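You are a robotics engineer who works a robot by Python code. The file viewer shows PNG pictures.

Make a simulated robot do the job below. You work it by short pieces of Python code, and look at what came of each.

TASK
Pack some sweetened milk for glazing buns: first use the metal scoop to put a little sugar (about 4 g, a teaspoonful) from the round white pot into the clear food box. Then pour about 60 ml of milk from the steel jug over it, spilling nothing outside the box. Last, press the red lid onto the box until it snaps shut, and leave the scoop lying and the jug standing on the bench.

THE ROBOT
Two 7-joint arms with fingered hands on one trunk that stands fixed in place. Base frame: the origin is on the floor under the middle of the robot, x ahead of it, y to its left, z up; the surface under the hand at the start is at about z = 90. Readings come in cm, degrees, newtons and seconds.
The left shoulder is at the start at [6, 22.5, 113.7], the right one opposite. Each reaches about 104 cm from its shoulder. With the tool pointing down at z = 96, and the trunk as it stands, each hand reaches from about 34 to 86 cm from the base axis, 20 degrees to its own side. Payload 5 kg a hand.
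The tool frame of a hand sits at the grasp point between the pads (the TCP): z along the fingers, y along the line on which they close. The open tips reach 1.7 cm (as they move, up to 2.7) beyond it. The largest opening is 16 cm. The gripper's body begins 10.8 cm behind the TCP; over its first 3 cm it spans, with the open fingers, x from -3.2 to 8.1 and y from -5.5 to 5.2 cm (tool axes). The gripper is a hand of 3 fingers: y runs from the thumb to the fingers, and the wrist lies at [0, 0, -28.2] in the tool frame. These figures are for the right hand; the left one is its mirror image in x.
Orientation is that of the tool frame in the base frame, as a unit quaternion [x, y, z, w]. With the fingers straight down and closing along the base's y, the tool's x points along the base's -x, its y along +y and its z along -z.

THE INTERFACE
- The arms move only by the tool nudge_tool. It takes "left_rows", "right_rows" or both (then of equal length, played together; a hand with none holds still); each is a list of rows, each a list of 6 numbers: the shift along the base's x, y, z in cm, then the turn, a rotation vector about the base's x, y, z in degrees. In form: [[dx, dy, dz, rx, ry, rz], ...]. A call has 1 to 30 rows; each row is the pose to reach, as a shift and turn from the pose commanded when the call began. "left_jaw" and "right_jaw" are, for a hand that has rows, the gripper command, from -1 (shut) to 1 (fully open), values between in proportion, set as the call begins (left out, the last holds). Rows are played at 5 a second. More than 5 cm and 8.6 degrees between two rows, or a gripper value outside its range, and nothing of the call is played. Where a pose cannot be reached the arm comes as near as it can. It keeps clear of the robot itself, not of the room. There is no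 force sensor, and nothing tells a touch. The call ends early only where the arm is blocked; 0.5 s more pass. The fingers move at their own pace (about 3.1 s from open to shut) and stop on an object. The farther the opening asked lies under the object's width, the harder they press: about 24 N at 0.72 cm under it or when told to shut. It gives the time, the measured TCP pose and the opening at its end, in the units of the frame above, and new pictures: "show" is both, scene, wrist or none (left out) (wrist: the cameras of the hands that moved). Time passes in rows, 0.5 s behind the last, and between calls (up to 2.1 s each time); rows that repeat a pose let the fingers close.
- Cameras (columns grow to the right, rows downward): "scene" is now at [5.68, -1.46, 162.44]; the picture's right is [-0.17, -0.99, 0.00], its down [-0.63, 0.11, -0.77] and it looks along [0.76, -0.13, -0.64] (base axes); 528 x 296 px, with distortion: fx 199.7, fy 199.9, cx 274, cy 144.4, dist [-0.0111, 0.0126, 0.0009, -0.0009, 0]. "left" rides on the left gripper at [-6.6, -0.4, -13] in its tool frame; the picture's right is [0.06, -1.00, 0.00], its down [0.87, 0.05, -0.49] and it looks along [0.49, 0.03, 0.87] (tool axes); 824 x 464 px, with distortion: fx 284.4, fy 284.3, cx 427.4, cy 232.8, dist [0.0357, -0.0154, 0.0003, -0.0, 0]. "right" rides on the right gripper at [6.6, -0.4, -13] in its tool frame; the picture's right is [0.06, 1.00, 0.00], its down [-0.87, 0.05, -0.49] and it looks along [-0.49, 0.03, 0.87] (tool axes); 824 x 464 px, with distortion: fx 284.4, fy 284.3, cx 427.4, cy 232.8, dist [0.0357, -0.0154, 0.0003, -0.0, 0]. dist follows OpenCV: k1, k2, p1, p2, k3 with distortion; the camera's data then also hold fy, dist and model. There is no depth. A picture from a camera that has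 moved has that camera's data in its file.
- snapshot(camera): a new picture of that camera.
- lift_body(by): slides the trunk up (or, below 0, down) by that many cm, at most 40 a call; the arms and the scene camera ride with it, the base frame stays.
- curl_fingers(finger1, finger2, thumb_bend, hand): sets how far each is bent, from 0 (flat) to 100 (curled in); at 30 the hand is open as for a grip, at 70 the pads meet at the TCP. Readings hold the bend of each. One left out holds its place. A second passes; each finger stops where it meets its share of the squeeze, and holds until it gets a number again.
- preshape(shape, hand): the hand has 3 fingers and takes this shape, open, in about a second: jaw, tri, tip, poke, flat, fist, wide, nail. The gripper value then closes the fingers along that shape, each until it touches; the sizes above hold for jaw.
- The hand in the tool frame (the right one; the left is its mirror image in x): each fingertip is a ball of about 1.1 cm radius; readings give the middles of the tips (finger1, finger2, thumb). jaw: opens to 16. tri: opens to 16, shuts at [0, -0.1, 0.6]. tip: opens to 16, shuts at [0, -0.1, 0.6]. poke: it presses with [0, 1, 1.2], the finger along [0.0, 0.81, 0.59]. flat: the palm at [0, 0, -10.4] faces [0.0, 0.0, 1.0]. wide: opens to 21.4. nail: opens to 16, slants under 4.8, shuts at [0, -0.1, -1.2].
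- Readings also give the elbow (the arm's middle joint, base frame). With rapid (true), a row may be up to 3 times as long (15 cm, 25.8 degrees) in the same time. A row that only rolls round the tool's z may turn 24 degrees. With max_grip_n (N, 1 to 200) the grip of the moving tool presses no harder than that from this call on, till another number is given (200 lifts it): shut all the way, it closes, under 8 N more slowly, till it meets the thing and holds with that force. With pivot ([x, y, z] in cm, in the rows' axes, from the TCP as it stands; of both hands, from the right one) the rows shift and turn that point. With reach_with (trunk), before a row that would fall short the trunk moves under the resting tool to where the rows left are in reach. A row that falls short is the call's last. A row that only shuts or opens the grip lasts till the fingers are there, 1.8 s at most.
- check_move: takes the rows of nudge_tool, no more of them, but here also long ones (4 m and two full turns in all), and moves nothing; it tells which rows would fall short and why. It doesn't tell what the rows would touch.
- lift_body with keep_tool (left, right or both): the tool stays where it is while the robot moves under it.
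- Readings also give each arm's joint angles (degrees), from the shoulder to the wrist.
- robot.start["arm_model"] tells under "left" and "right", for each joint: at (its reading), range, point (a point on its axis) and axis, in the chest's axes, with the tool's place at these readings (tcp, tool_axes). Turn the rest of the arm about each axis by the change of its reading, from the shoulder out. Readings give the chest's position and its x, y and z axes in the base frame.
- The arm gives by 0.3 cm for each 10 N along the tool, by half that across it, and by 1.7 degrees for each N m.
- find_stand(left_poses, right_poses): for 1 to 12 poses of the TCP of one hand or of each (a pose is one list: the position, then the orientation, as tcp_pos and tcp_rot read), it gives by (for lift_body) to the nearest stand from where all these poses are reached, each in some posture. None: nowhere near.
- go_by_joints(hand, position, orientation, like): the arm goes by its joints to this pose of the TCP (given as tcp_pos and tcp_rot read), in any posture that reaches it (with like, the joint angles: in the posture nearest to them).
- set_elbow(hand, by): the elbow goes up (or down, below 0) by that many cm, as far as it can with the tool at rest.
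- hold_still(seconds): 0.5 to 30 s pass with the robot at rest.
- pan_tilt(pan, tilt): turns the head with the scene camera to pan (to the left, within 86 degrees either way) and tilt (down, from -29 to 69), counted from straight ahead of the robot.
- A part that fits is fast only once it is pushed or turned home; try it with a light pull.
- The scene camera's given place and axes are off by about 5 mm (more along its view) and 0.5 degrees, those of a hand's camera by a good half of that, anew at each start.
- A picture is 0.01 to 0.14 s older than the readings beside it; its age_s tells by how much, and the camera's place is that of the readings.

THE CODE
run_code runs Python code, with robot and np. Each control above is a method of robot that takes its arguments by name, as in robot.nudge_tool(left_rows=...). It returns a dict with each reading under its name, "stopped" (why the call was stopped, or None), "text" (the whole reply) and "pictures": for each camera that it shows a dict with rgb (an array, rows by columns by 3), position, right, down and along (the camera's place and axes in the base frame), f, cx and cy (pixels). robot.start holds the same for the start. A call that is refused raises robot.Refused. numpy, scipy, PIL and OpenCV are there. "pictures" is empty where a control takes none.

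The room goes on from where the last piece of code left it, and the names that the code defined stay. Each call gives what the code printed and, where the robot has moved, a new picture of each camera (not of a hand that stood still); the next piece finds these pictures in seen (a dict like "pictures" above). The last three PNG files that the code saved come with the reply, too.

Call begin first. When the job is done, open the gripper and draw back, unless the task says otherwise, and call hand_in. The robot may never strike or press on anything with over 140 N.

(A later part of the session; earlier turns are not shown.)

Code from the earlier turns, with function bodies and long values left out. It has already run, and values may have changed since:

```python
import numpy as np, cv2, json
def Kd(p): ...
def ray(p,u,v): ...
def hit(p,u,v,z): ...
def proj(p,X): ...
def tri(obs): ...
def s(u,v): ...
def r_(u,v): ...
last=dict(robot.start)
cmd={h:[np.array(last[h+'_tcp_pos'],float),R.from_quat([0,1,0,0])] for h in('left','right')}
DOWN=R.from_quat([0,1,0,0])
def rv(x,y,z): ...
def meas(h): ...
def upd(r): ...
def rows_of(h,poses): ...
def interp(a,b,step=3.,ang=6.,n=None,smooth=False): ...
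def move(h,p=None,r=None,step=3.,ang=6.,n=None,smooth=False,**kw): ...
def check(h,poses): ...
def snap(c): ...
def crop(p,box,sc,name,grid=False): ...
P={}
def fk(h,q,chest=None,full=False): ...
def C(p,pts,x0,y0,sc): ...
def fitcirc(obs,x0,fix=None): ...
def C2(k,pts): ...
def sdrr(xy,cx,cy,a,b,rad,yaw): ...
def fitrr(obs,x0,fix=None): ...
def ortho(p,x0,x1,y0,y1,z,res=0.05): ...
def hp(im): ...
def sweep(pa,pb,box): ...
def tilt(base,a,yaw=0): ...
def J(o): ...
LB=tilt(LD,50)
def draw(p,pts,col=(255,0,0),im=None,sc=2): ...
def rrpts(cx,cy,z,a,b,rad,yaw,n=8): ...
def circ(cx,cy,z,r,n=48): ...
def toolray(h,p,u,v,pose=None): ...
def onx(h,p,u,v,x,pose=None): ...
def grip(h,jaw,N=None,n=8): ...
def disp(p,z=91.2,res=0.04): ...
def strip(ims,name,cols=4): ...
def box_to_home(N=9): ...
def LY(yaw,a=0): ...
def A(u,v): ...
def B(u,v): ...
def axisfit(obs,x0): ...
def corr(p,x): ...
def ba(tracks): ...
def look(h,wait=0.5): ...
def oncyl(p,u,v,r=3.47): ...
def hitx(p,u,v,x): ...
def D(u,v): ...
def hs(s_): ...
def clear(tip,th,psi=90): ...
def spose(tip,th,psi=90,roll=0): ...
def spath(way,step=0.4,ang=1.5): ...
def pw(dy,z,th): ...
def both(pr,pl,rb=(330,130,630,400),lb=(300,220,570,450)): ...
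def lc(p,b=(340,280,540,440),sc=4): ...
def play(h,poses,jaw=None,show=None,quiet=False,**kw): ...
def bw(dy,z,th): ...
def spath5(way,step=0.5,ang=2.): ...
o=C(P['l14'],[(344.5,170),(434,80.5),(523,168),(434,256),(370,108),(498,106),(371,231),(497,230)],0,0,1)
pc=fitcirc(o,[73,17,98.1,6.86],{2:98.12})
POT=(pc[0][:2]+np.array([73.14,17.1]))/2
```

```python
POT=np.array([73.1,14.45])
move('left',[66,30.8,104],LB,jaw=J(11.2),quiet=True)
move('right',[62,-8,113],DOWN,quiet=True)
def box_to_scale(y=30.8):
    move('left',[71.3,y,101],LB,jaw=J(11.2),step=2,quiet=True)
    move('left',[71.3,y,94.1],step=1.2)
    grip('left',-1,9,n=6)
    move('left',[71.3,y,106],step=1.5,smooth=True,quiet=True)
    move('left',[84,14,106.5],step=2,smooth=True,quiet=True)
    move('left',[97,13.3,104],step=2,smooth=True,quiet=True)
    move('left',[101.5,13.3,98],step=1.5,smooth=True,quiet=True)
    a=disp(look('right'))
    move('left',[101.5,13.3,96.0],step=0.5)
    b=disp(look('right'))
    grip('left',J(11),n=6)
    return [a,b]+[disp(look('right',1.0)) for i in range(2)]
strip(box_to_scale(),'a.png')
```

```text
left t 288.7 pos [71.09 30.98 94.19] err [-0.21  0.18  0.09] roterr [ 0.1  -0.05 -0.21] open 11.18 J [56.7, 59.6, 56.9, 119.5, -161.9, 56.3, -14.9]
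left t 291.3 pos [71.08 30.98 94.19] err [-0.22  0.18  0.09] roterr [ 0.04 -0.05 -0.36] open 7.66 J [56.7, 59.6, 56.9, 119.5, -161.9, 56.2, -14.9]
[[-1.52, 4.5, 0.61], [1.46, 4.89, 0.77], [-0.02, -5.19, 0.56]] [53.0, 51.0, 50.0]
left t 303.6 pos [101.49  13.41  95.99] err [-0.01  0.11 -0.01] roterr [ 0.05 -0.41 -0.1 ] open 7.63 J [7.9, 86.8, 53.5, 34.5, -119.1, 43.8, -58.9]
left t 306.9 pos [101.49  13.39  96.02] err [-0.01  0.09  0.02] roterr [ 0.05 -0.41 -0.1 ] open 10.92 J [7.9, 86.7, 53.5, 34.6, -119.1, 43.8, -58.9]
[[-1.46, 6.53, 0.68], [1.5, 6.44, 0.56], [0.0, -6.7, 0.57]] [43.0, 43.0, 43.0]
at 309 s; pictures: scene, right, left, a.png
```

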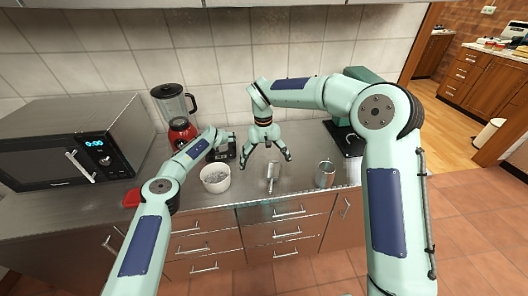

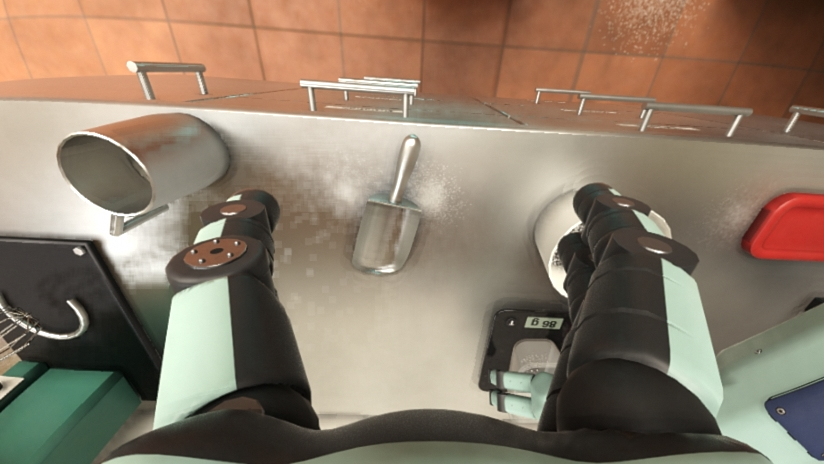

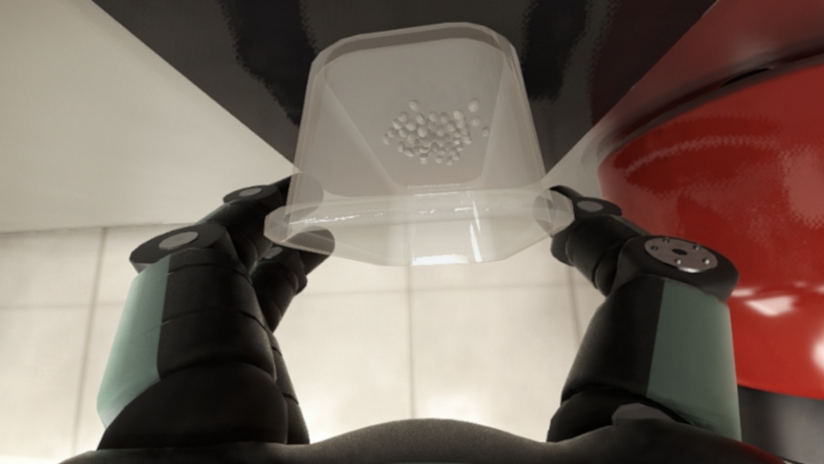

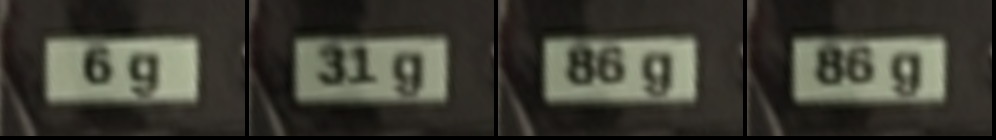

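```python
LIP=np.array([7.3,3.4,1.7])
def bpose(w):
    Rb=rv(0,0,w[4])*rv(w[5],0,0)*rv(0,w[3],0)
    return np.array(w[:3],float)-Rb.apply(LIP),Rb*LB
def gpath(f,way,step=0.5,ang=2.):
    out=[]
    for a,b in zip(way[:-1],way[1:]):
        a=np.array(a,float);b=np.array(b,float)
        n=max(1,int(np.ceil(max(np.linalg.norm(b[:3]-a[:3])/step,np.linalg.norm(b[3:]-a[3:])/ang))))
        out+=[f(a+(b-a)*t) for t in np.arange(1,n+1)/n]
    return out
BM=np.r_[rrpts(0,0,1.7,8.15,4.5,2.8,0),rrpts(0,0,-4.2,7.1,3.5,2,0)]
wb=[[80,17,109,0,0,0],[74,15,108,25,50,-5],[73.1,14.5,105,50,90,-25],[73.1,14.8,102,75,90,-38],[73.1,15,100.3,88,90,-38],[73.1,15,100,105,90,-38],[73.1,15,100,125,90,-38]]
print(min((p+(q*LB.inv()).apply(BM))[:,2].min() for p,q in gpath(bpose,wb)))
grip('left',-1,12,n=6)
move('left',[101.5,13.3,99],step=1.0,smooth=True,quiet=True)
move('right',[45,-42,116],tilt(DOWN,10),quiet=True)
move('left',[97,13.3,106],step=1.5,smooth=True,quiet=True)
move('left',*bpose(wb[0]),step=2,smooth=True)
check('left',gpath(bpose,wb,4,9))
```

```text
99.78980551592429
left t 311.5 pos [101.51  13.41  95.97] err [ 0.01  0.11 -0.03] roterr [ 0.05 -0.41 -0.1 ] open 7.57 J [7.9, 86.8, 53.5, 34.4, -119.0, 43.7, -59.0]
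[[-1.51, 4.44, 0.58], [1.47, 4.88, 0.58], [0.04, -5.19, 0.33]] [53.0, 51.0, 50.0]
left t 322.1 pos [ 72.61  13.8  107.37] err [-0.09  0.2   0.07] roterr [-0.   -0.41  0.  ] open 7.56 J [30.6, 50.9, 58.5, 117.3, -145.3, 70.8, -14.5]
every row is in reach
left fingertips at the last pose, as now bent (base frame): [[74.2, 16.9, 111.4], [76.2, 17.7, 109.3], [67.4, 17.5, 104.3]]
at 322 s; pictures: scene, right, left
```

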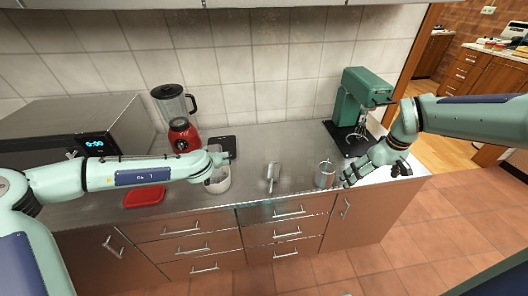

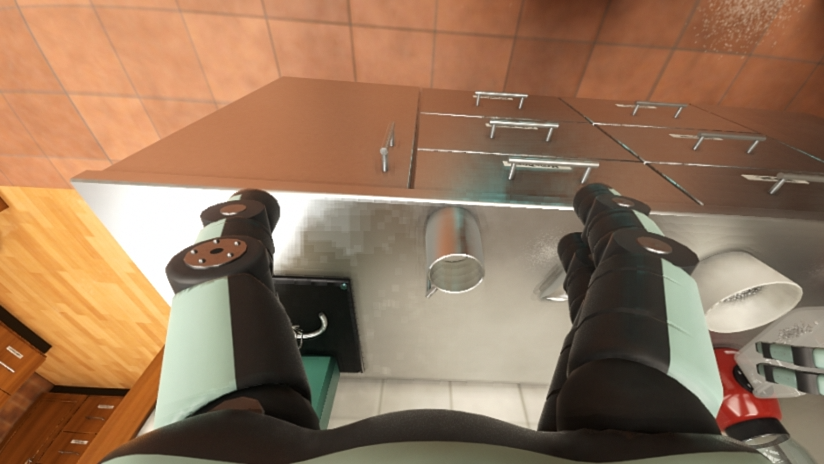

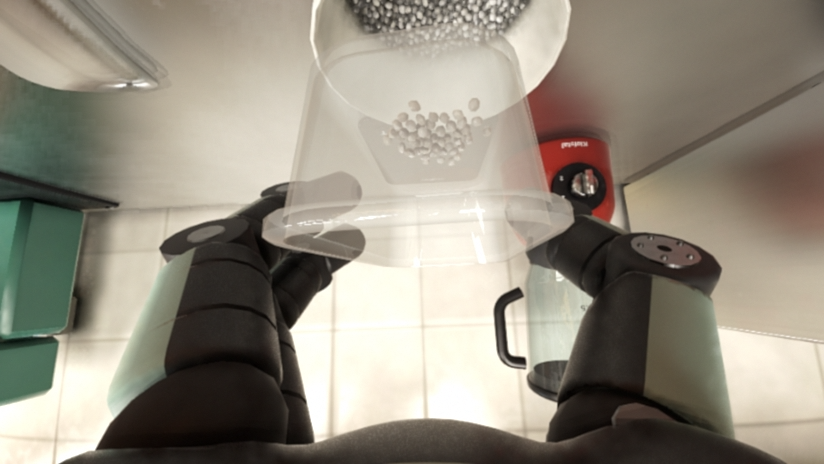

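```python
ims=[]
for i in range(4):
    play('left',gpath(bpose,wb[i:i+2],0.8,3.0),quiet=i<3);P['t']=look('left',0.5);ims.append(lc(P['t'],(330,80,600,300),3))
strip(ims,'a.png',2);print(last['left_elbow'])
move('right',[62,-6,112],DOWN,quiet=True)
```

```text
left t 335.6 pos [ 71.27  13.23 108.11] err [-0.05  0.18  0.01] roterr [0.1  0.13 0.07] open 7.53 J [54.8, 81.2, 94.3, 104.6, -108.2, 65.4, 16.3]
[32.1, 53.04, 115.57]
at 340 s; pictures: scene, right, left, a.png
```

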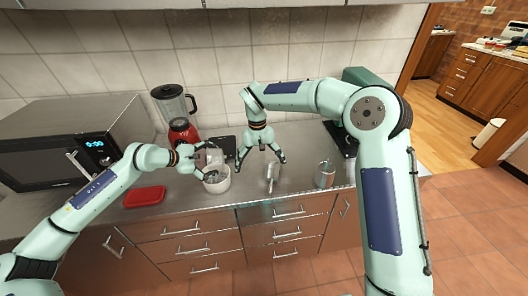

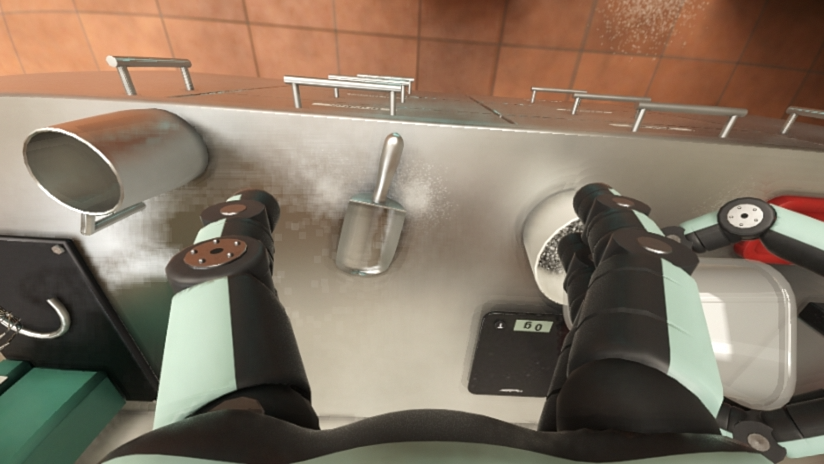

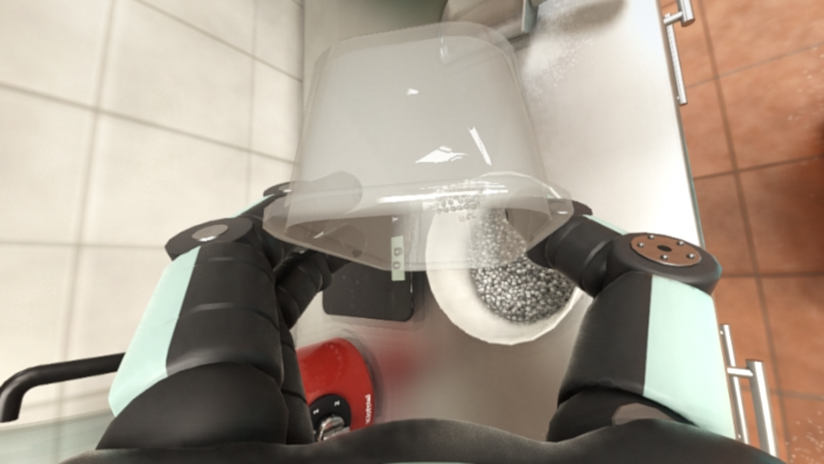

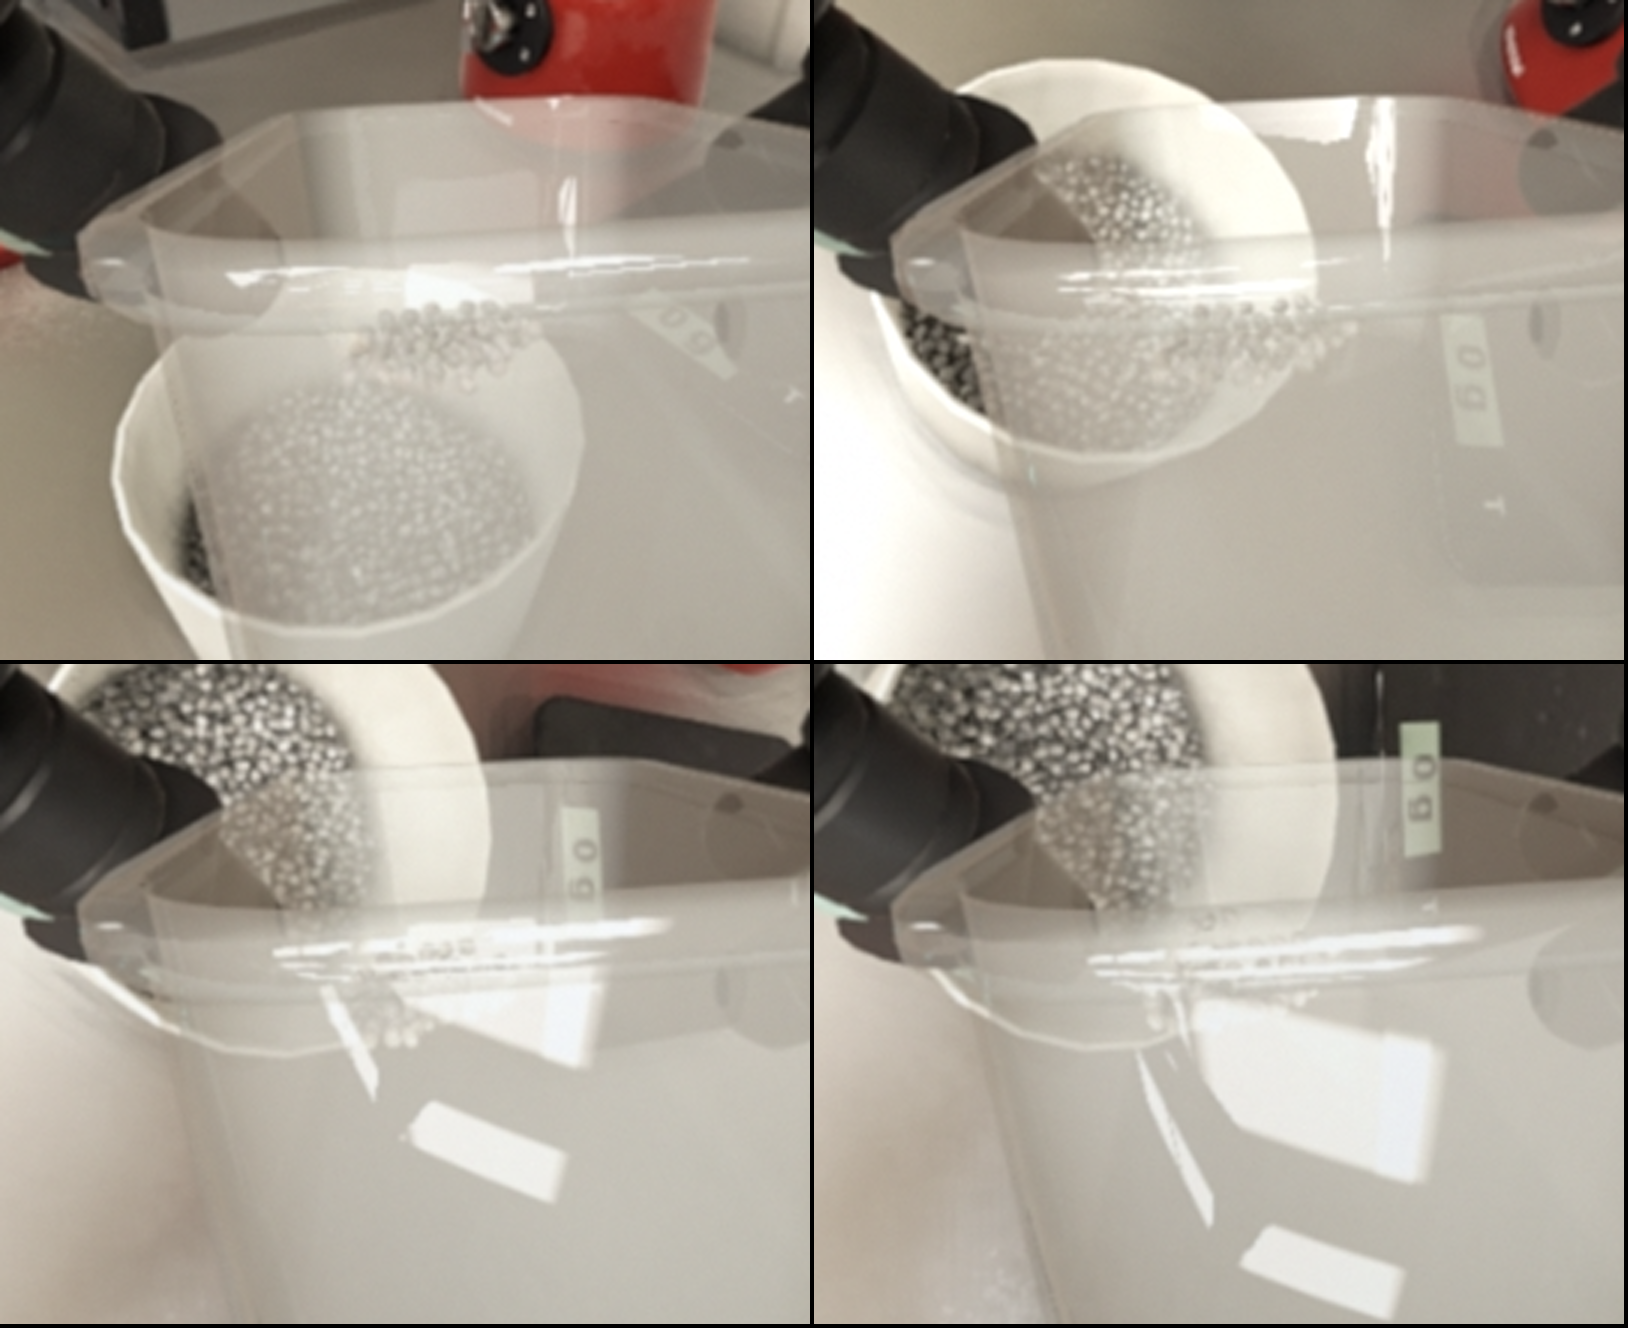

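```python
RY=lambda yaw,a=0: rv(0,0,yaw)*rv(0,-a,0)*DOWN
check('right',interp(cmd['right'],(np.array([64,2,103.]),RY(42,25)),3,8))
move('right',[64,2,103],RY(42,25))
P['t']=look('right');print(proj(P['t'],[73.1,13,100.3]))
crop(P['t'],(330,170,560,370),6,'a.png')
```

```text
every row is in reach
right fingertips at the last pose, as now bent (base frame): [[57.3, 8.0, 101.8], [59.3, 9.8, 103.0], [70.4, -4.7, 102.6]]
right t 341.7 pos [ 63.96   2.01 102.96] err [-0.04  0.01 -0.04] roterr [-0.01  0.14  0.01] open 16.01 J [-3.0, 41.7, 24.1, 104.3, -62.9, 35.2, -79.2]
[[440.01 289.09]]
at 342 s; pictures: scene, right, a.png
```

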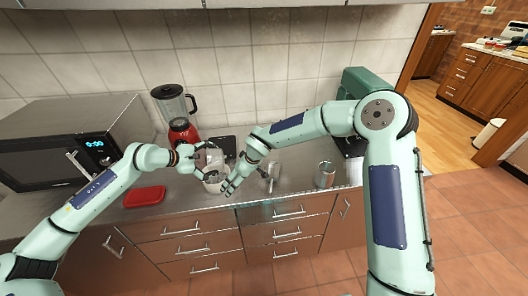

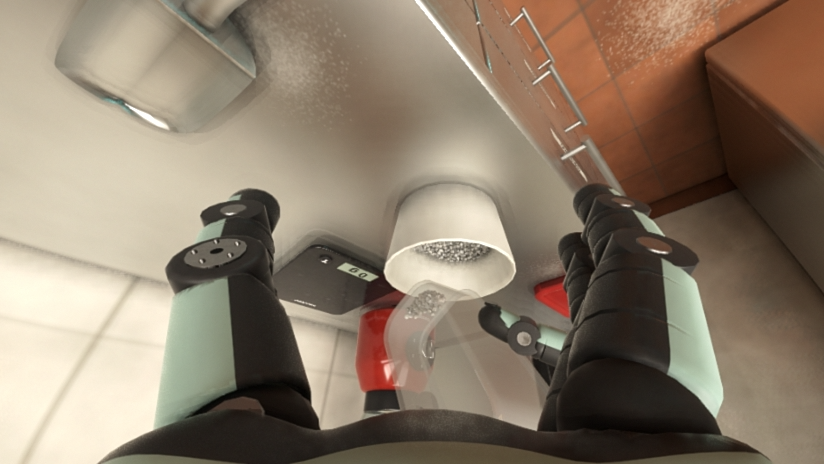

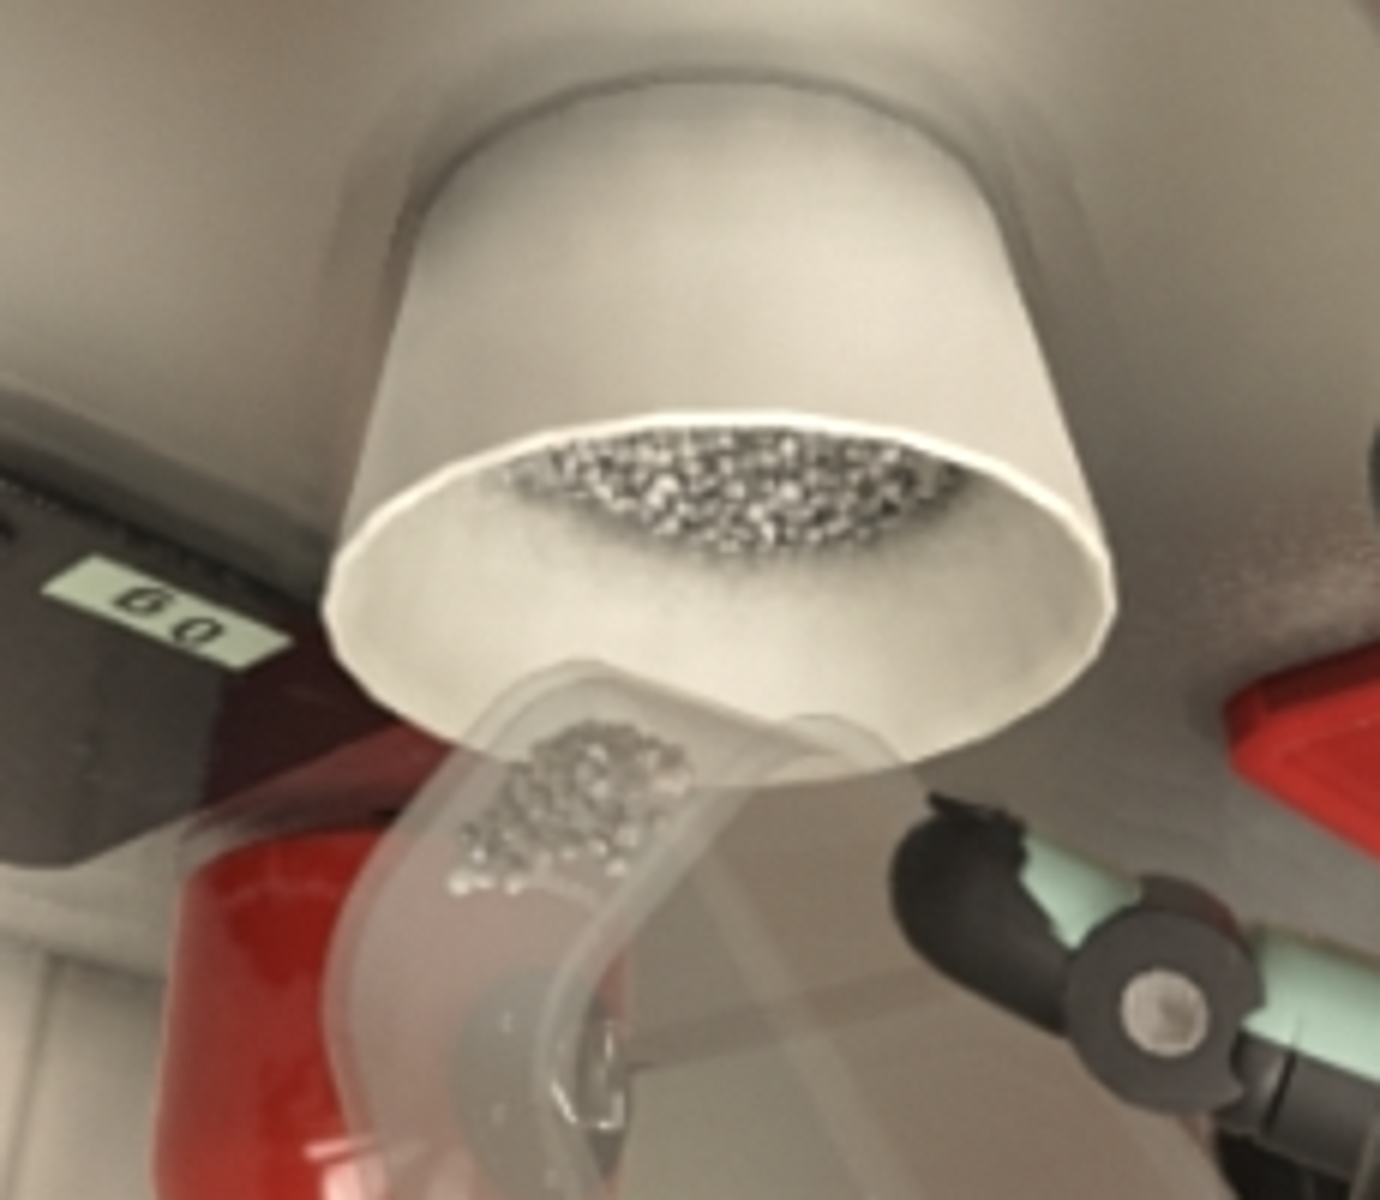

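```python
wcur=list(wb[4])
def btilt(th,ang=0.75,z=100.0):
    global wcur
    w=[73.1,14.8,z,th,90,-38];play('left',gpath(bpose,[wcur,w],0.5,ang),quiet=True);wcur=w
def rview():
    a=lc(look('right',0),(390,265,500,345),5);b=lc(look('left',0),(410,190,520,280),4.4)
    return np.hstack([a[:396],b[:396]]) if False else (a,b)
ims=[]
for th in (92,96,99):
    btilt(th);ims+=list(rview())
strip(ims[0::2]+ims[1::2],'a.png',3)
```

```text
at 347 s; pictures: scene, left, a.png
```

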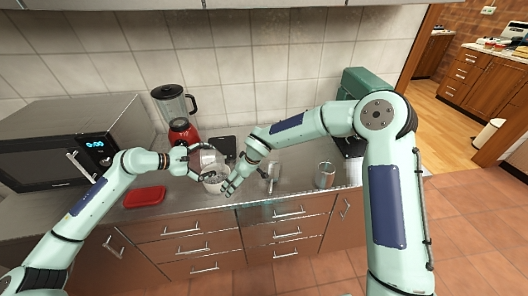

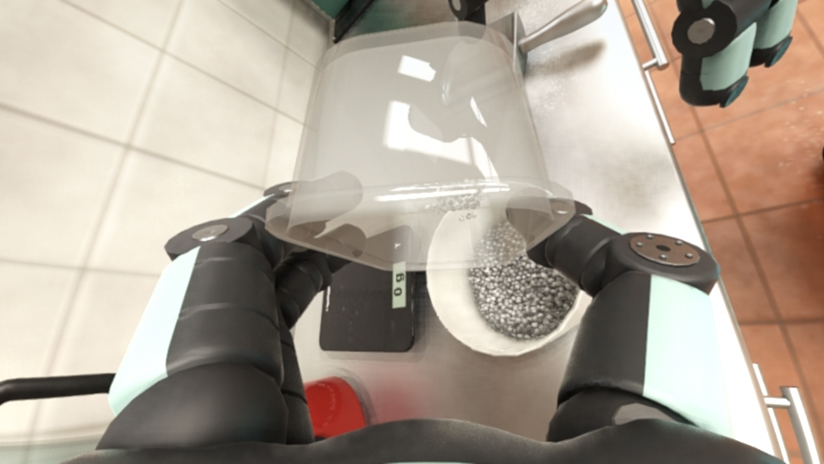

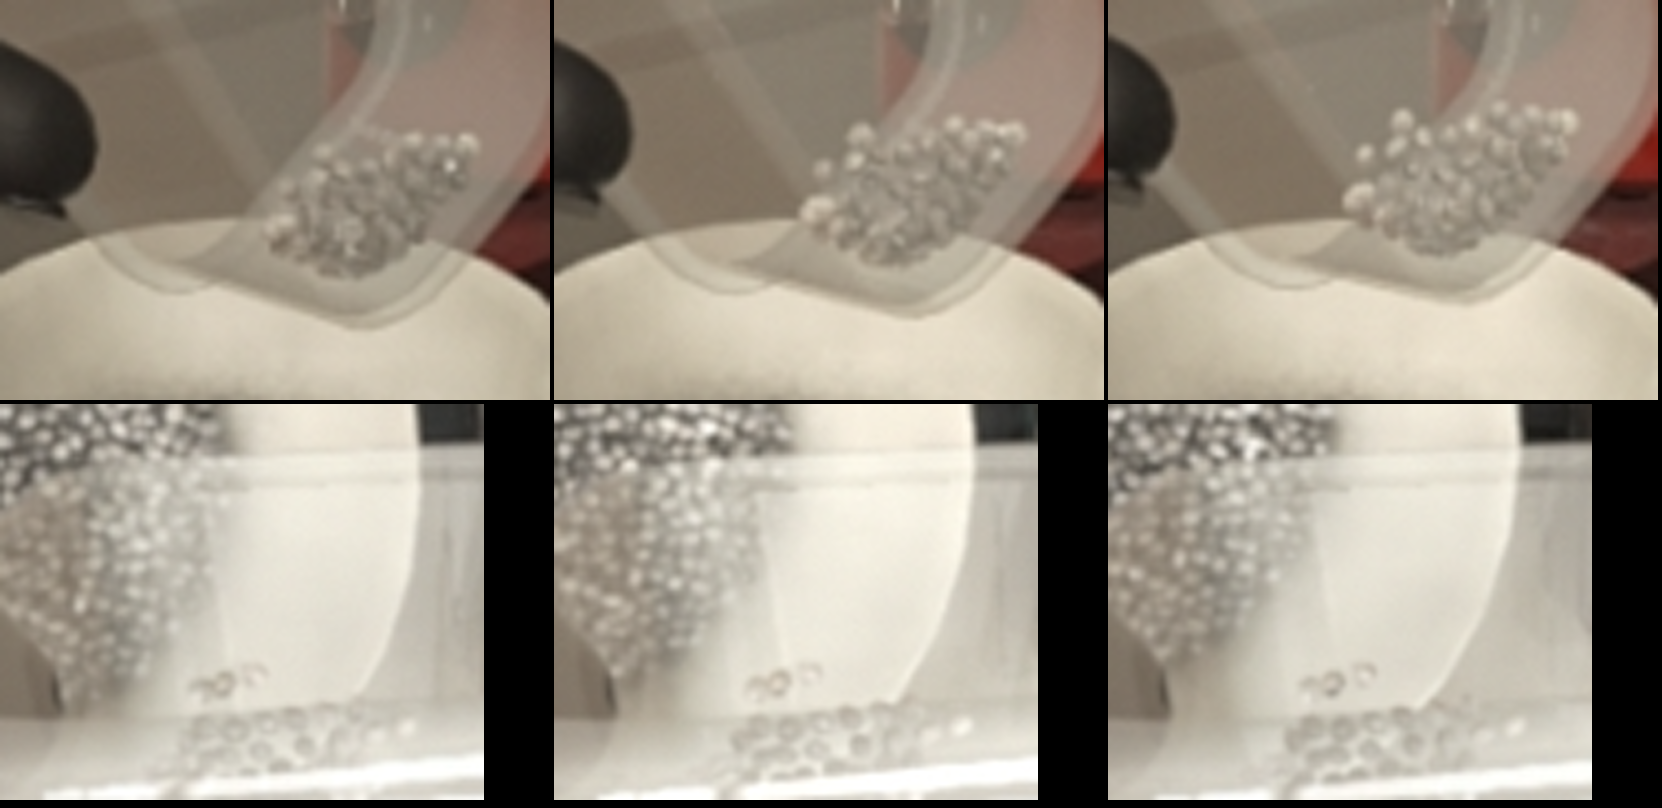

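```python
ims=[]
for th in (101,103,105):
    btilt(th);ims+=list(rview())
strip(ims[0::2]+ims[1::2],'a.png',3)
```

```text
at 350 s; pictures: scene, left, a.png
```

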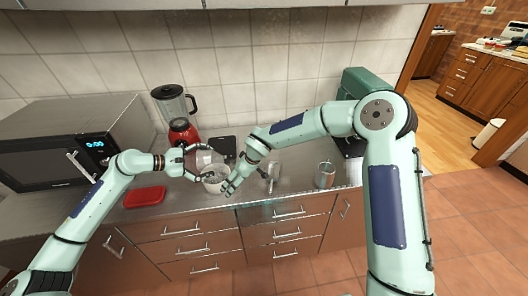

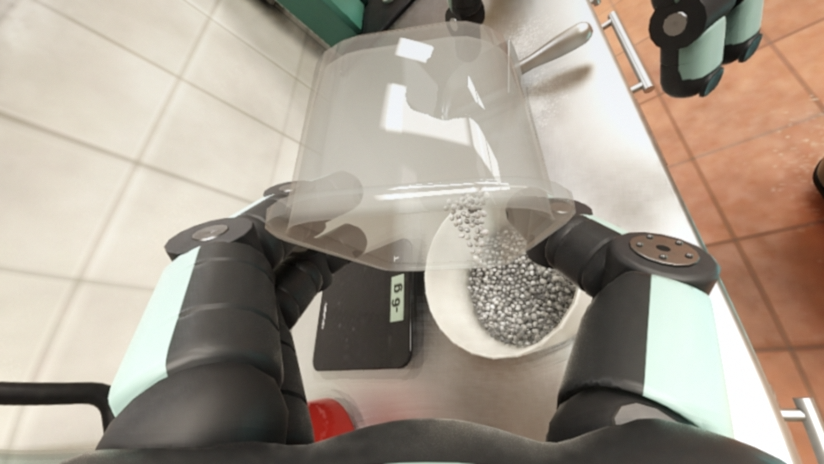

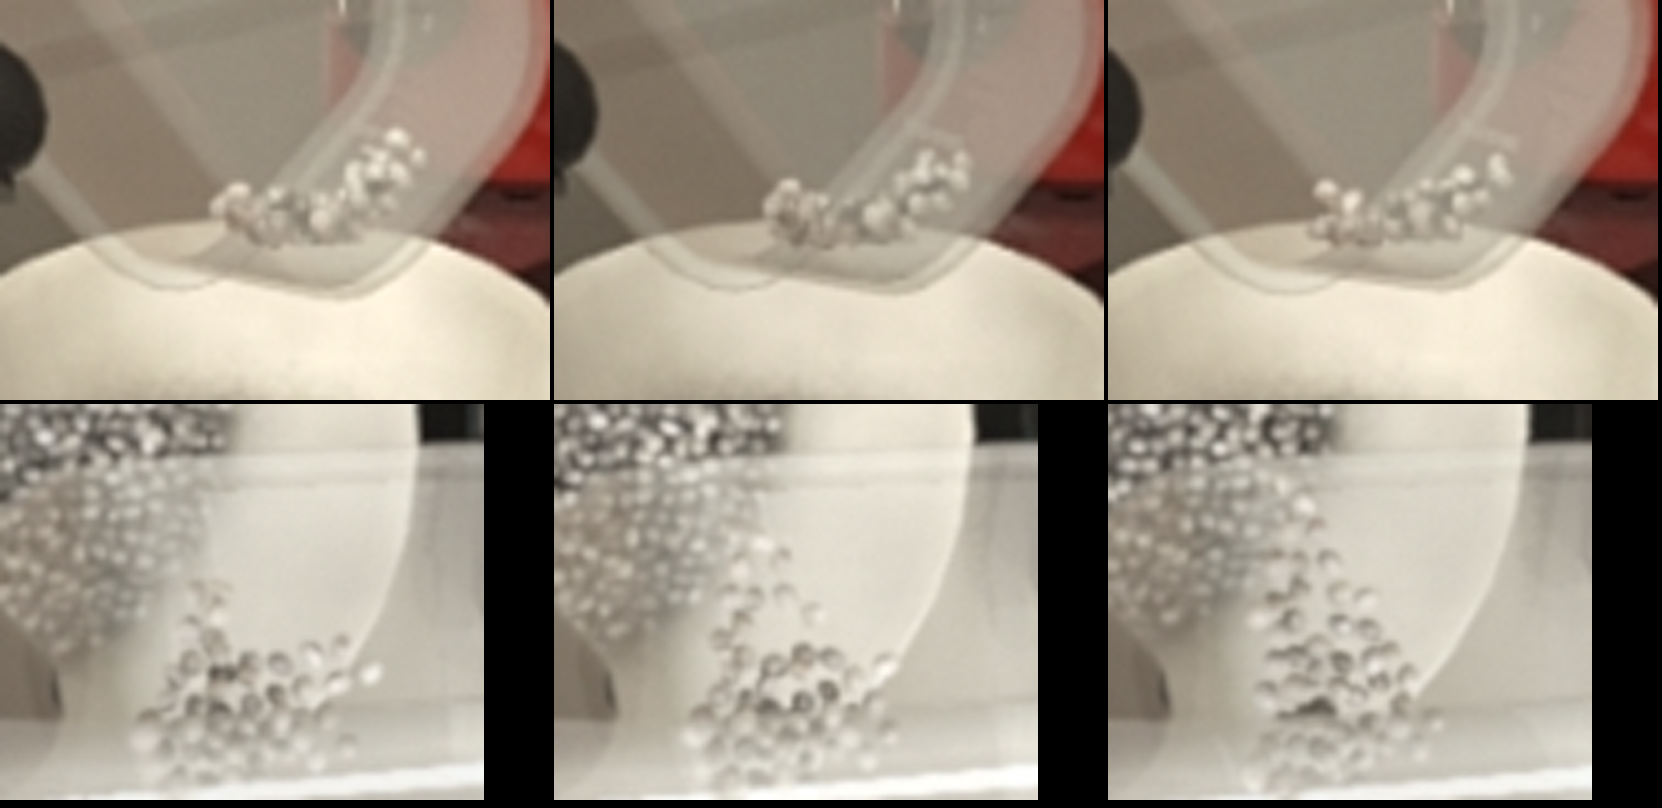

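```python
def lv(): return lc(look('left',0),(425,180,515,280),6)
ims=[lv()]
upd(robot.hold_still(seconds=1));ims.append(lv())
btilt(106);ims.append(lv())
strip(ims,'a.png',3)
```

```text
at 352 s; pictures: scene, a.png
```

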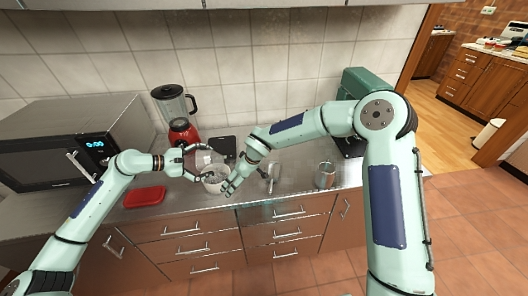

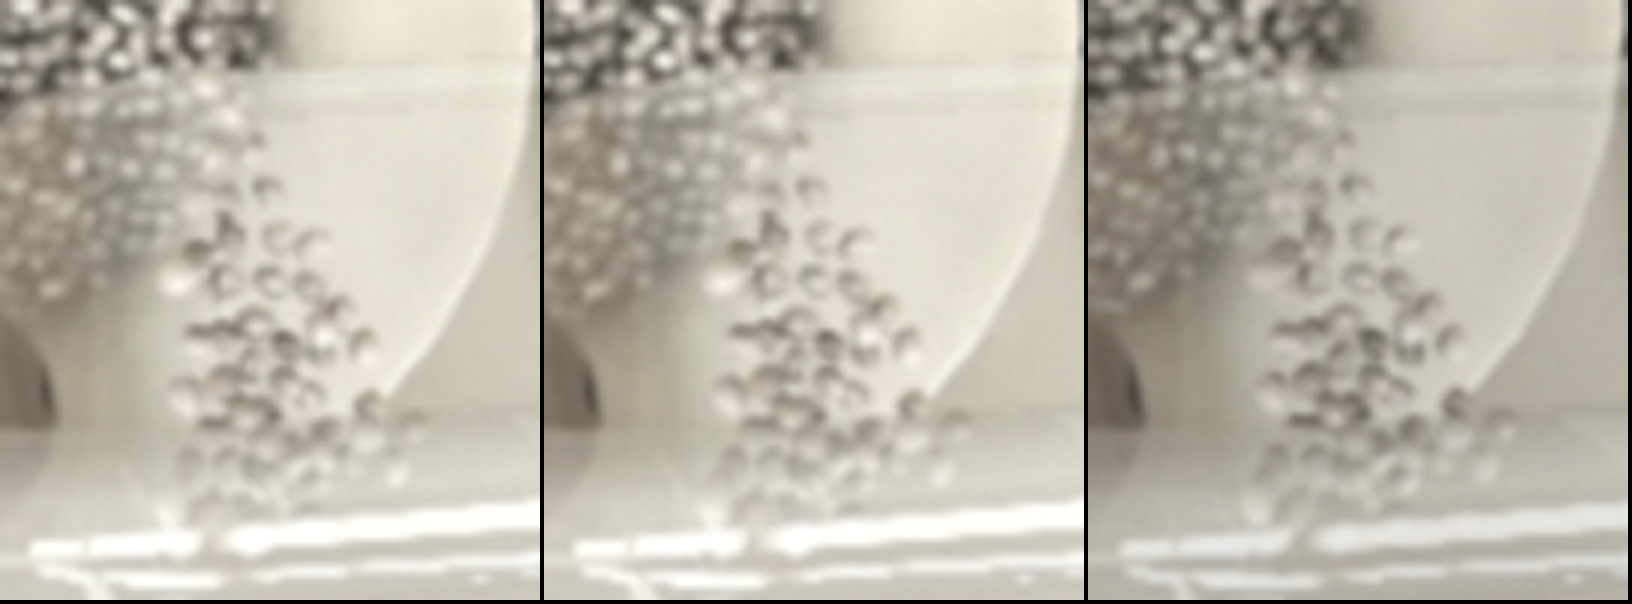

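```python
ims=[]
for th in (107,108):
    btilt(th,0.5);ims.append(lv())
strip(ims,'a.png',3)
```

```text
at 353 s; pictures: scene, left, a.png
```

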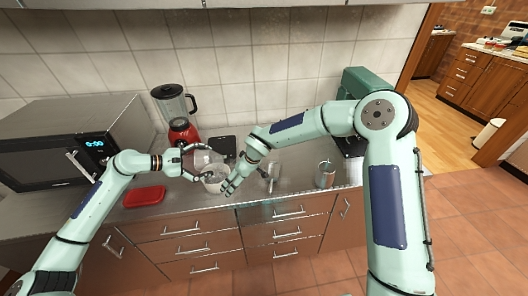

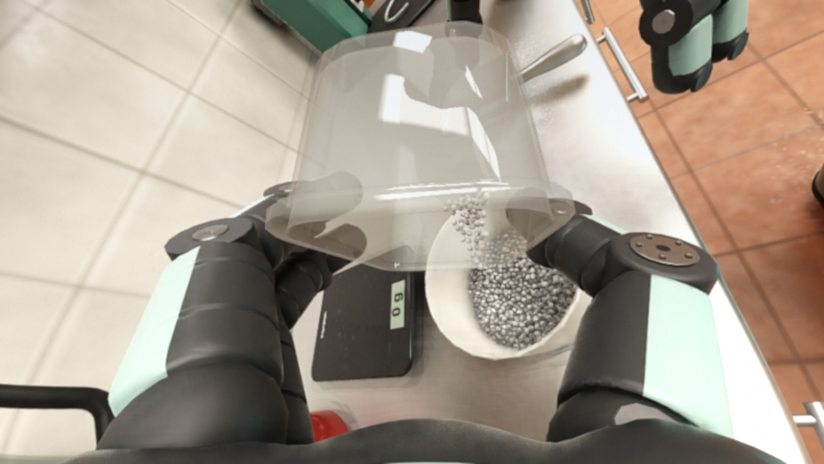

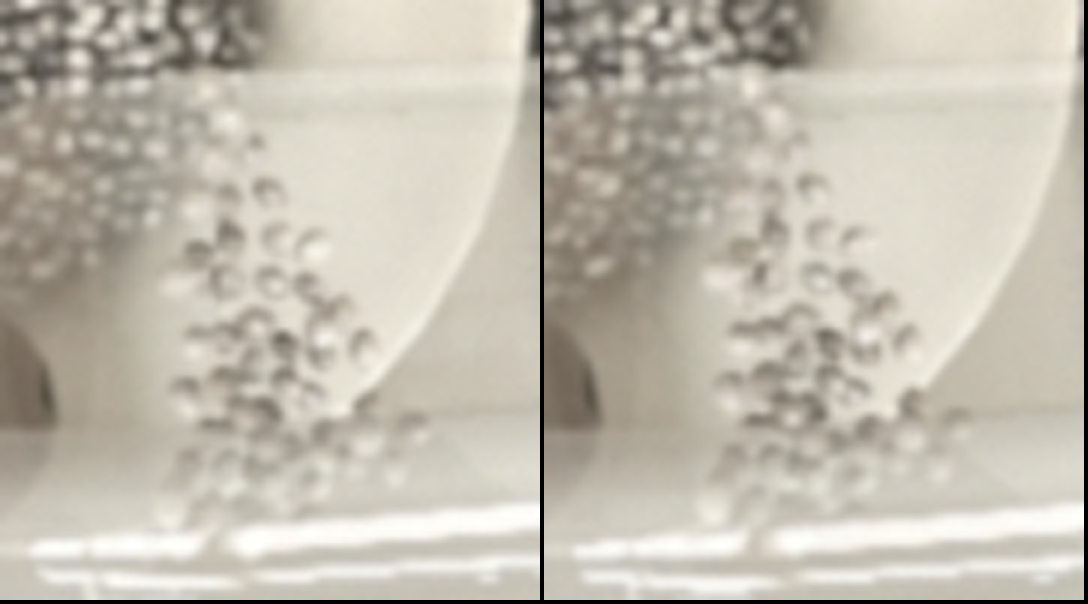

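```python
def gsig(im):
    g=cv2.cvtColor(np.ascontiguousarray(im),cv2.COLOR_RGB2GRAY).astype(np.float32);g=cv2.GaussianBlur(g,(0,0),5)-cv2.GaussianBlur(g,(0,0),20);g=g[200:500,180:400];return (g-g.mean())/g.std()
prev=ims[-1];ims=[]
for th in (109,110,111,112,113,114):
    btilt(th,0.5);im=lv();ims.append(im);c=float((gsig(im)*gsig(prev)).mean());print(th,round(c,2));prev=im
    if c<0.7: break
strip(ims,'a.png',3)
```

```text
109 0.91
110 0.95
111 0.9
112 0.92
113 0.89
114 0.99
at 358 s; pictures: scene, left, a.png
```

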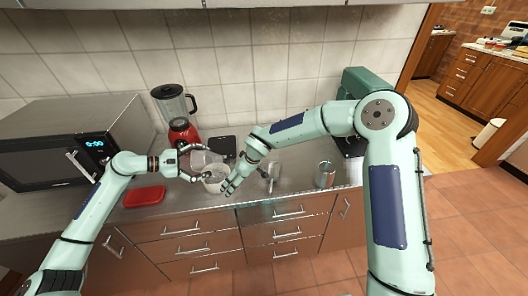

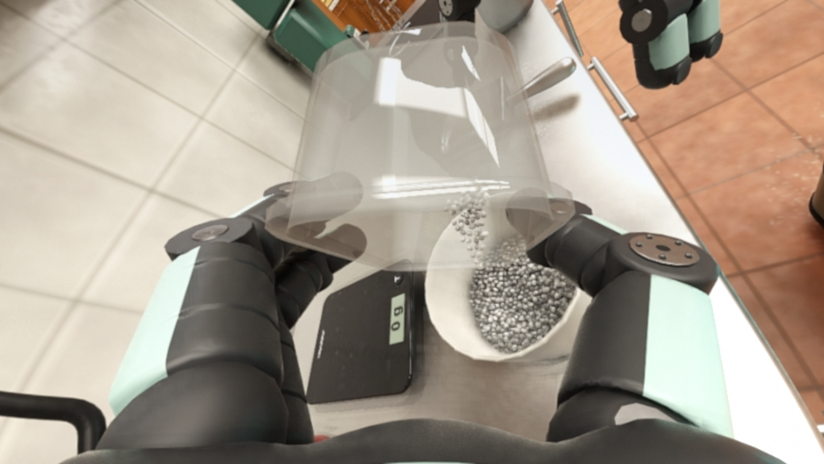

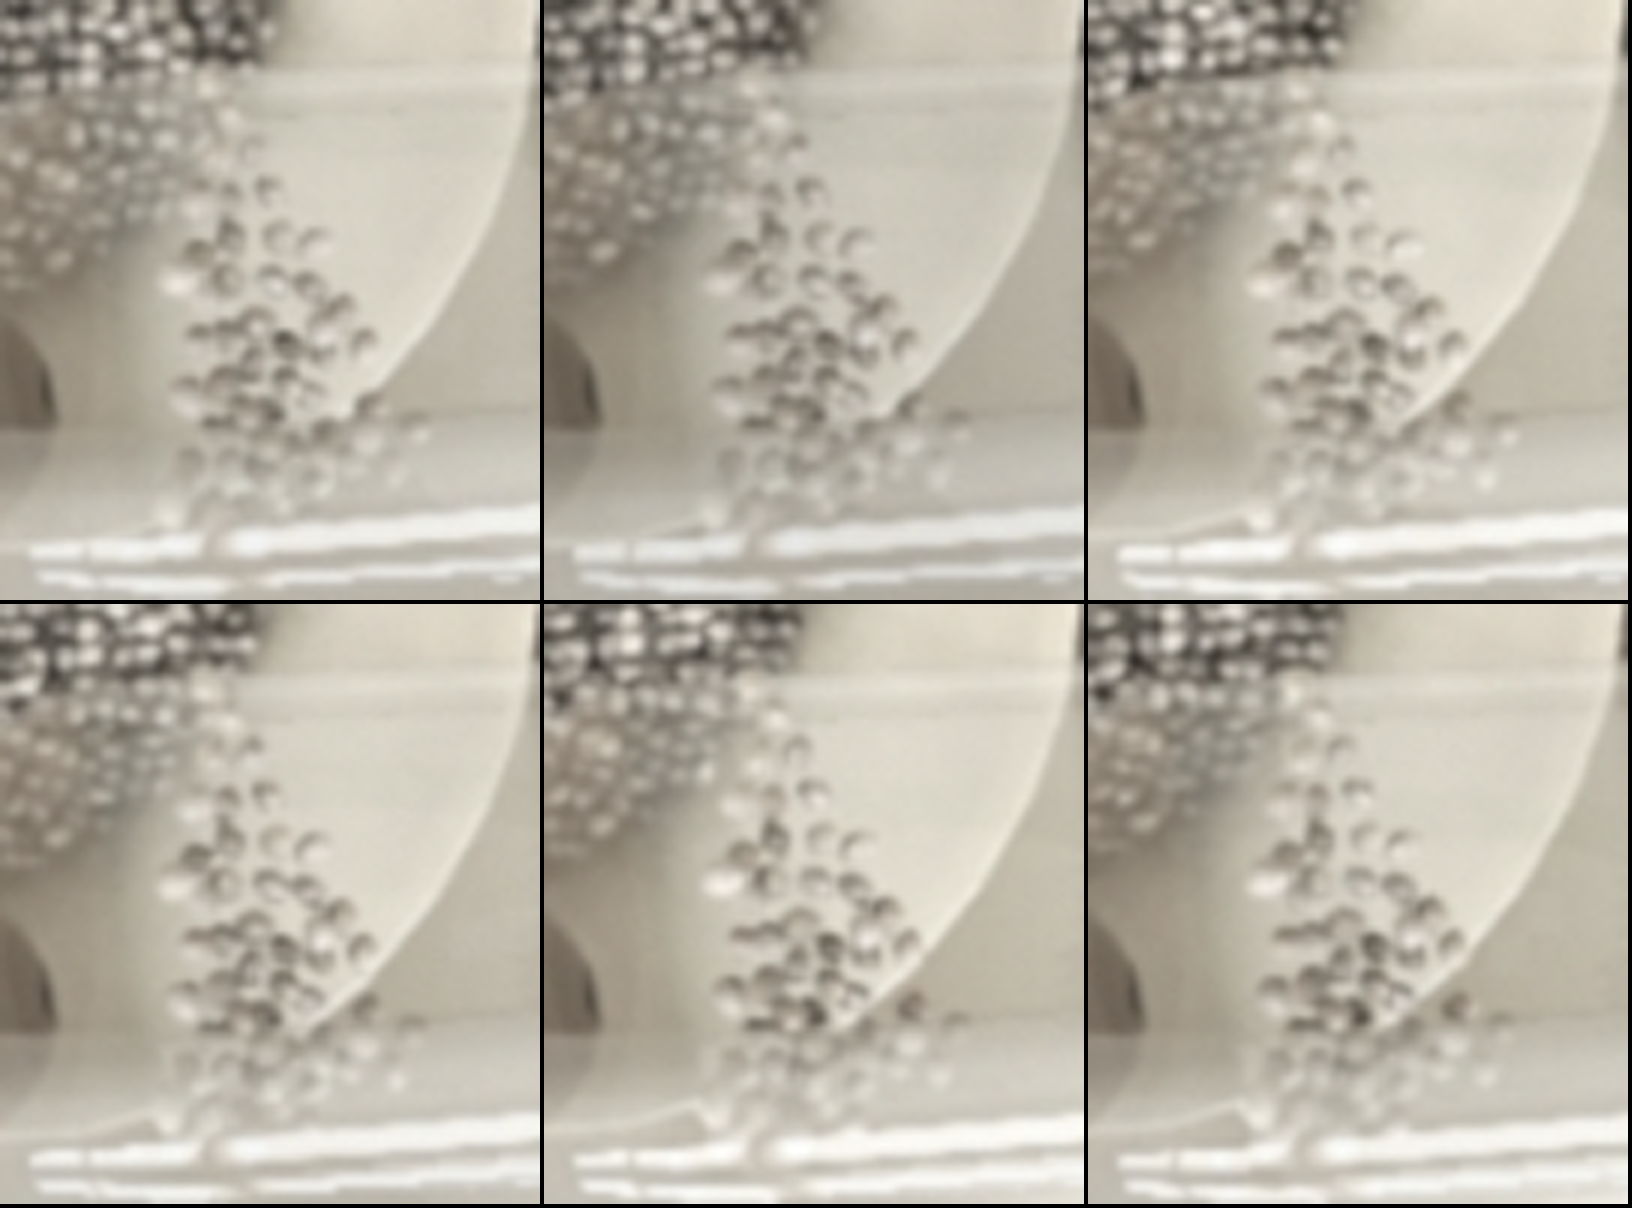

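```python
btilt(105,1.5);ims=[lv()]
def jig(a,n=2,d=(0,1,0)):
    p,q=cmd['left'];d=np.array(d,float)
    play('left',[(p+d*a*s_,q) for s_ in [1,-1]*n]+[(p.copy(),q)],quiet=True)
prev=ims[0]
for a in (0.2,0.35,0.5):
    jig(a,1);im=lv();ims.append(im);c=float((gsig(im)*gsig(prev)).mean());print(a,round(c,2));prev=im
    if c<0.7: break
strip(ims,'a.png',3)
```

```text
0.2 0.85
0.35 0.74
0.5 0.98
at 362 s; pictures: scene, left, a.png
```

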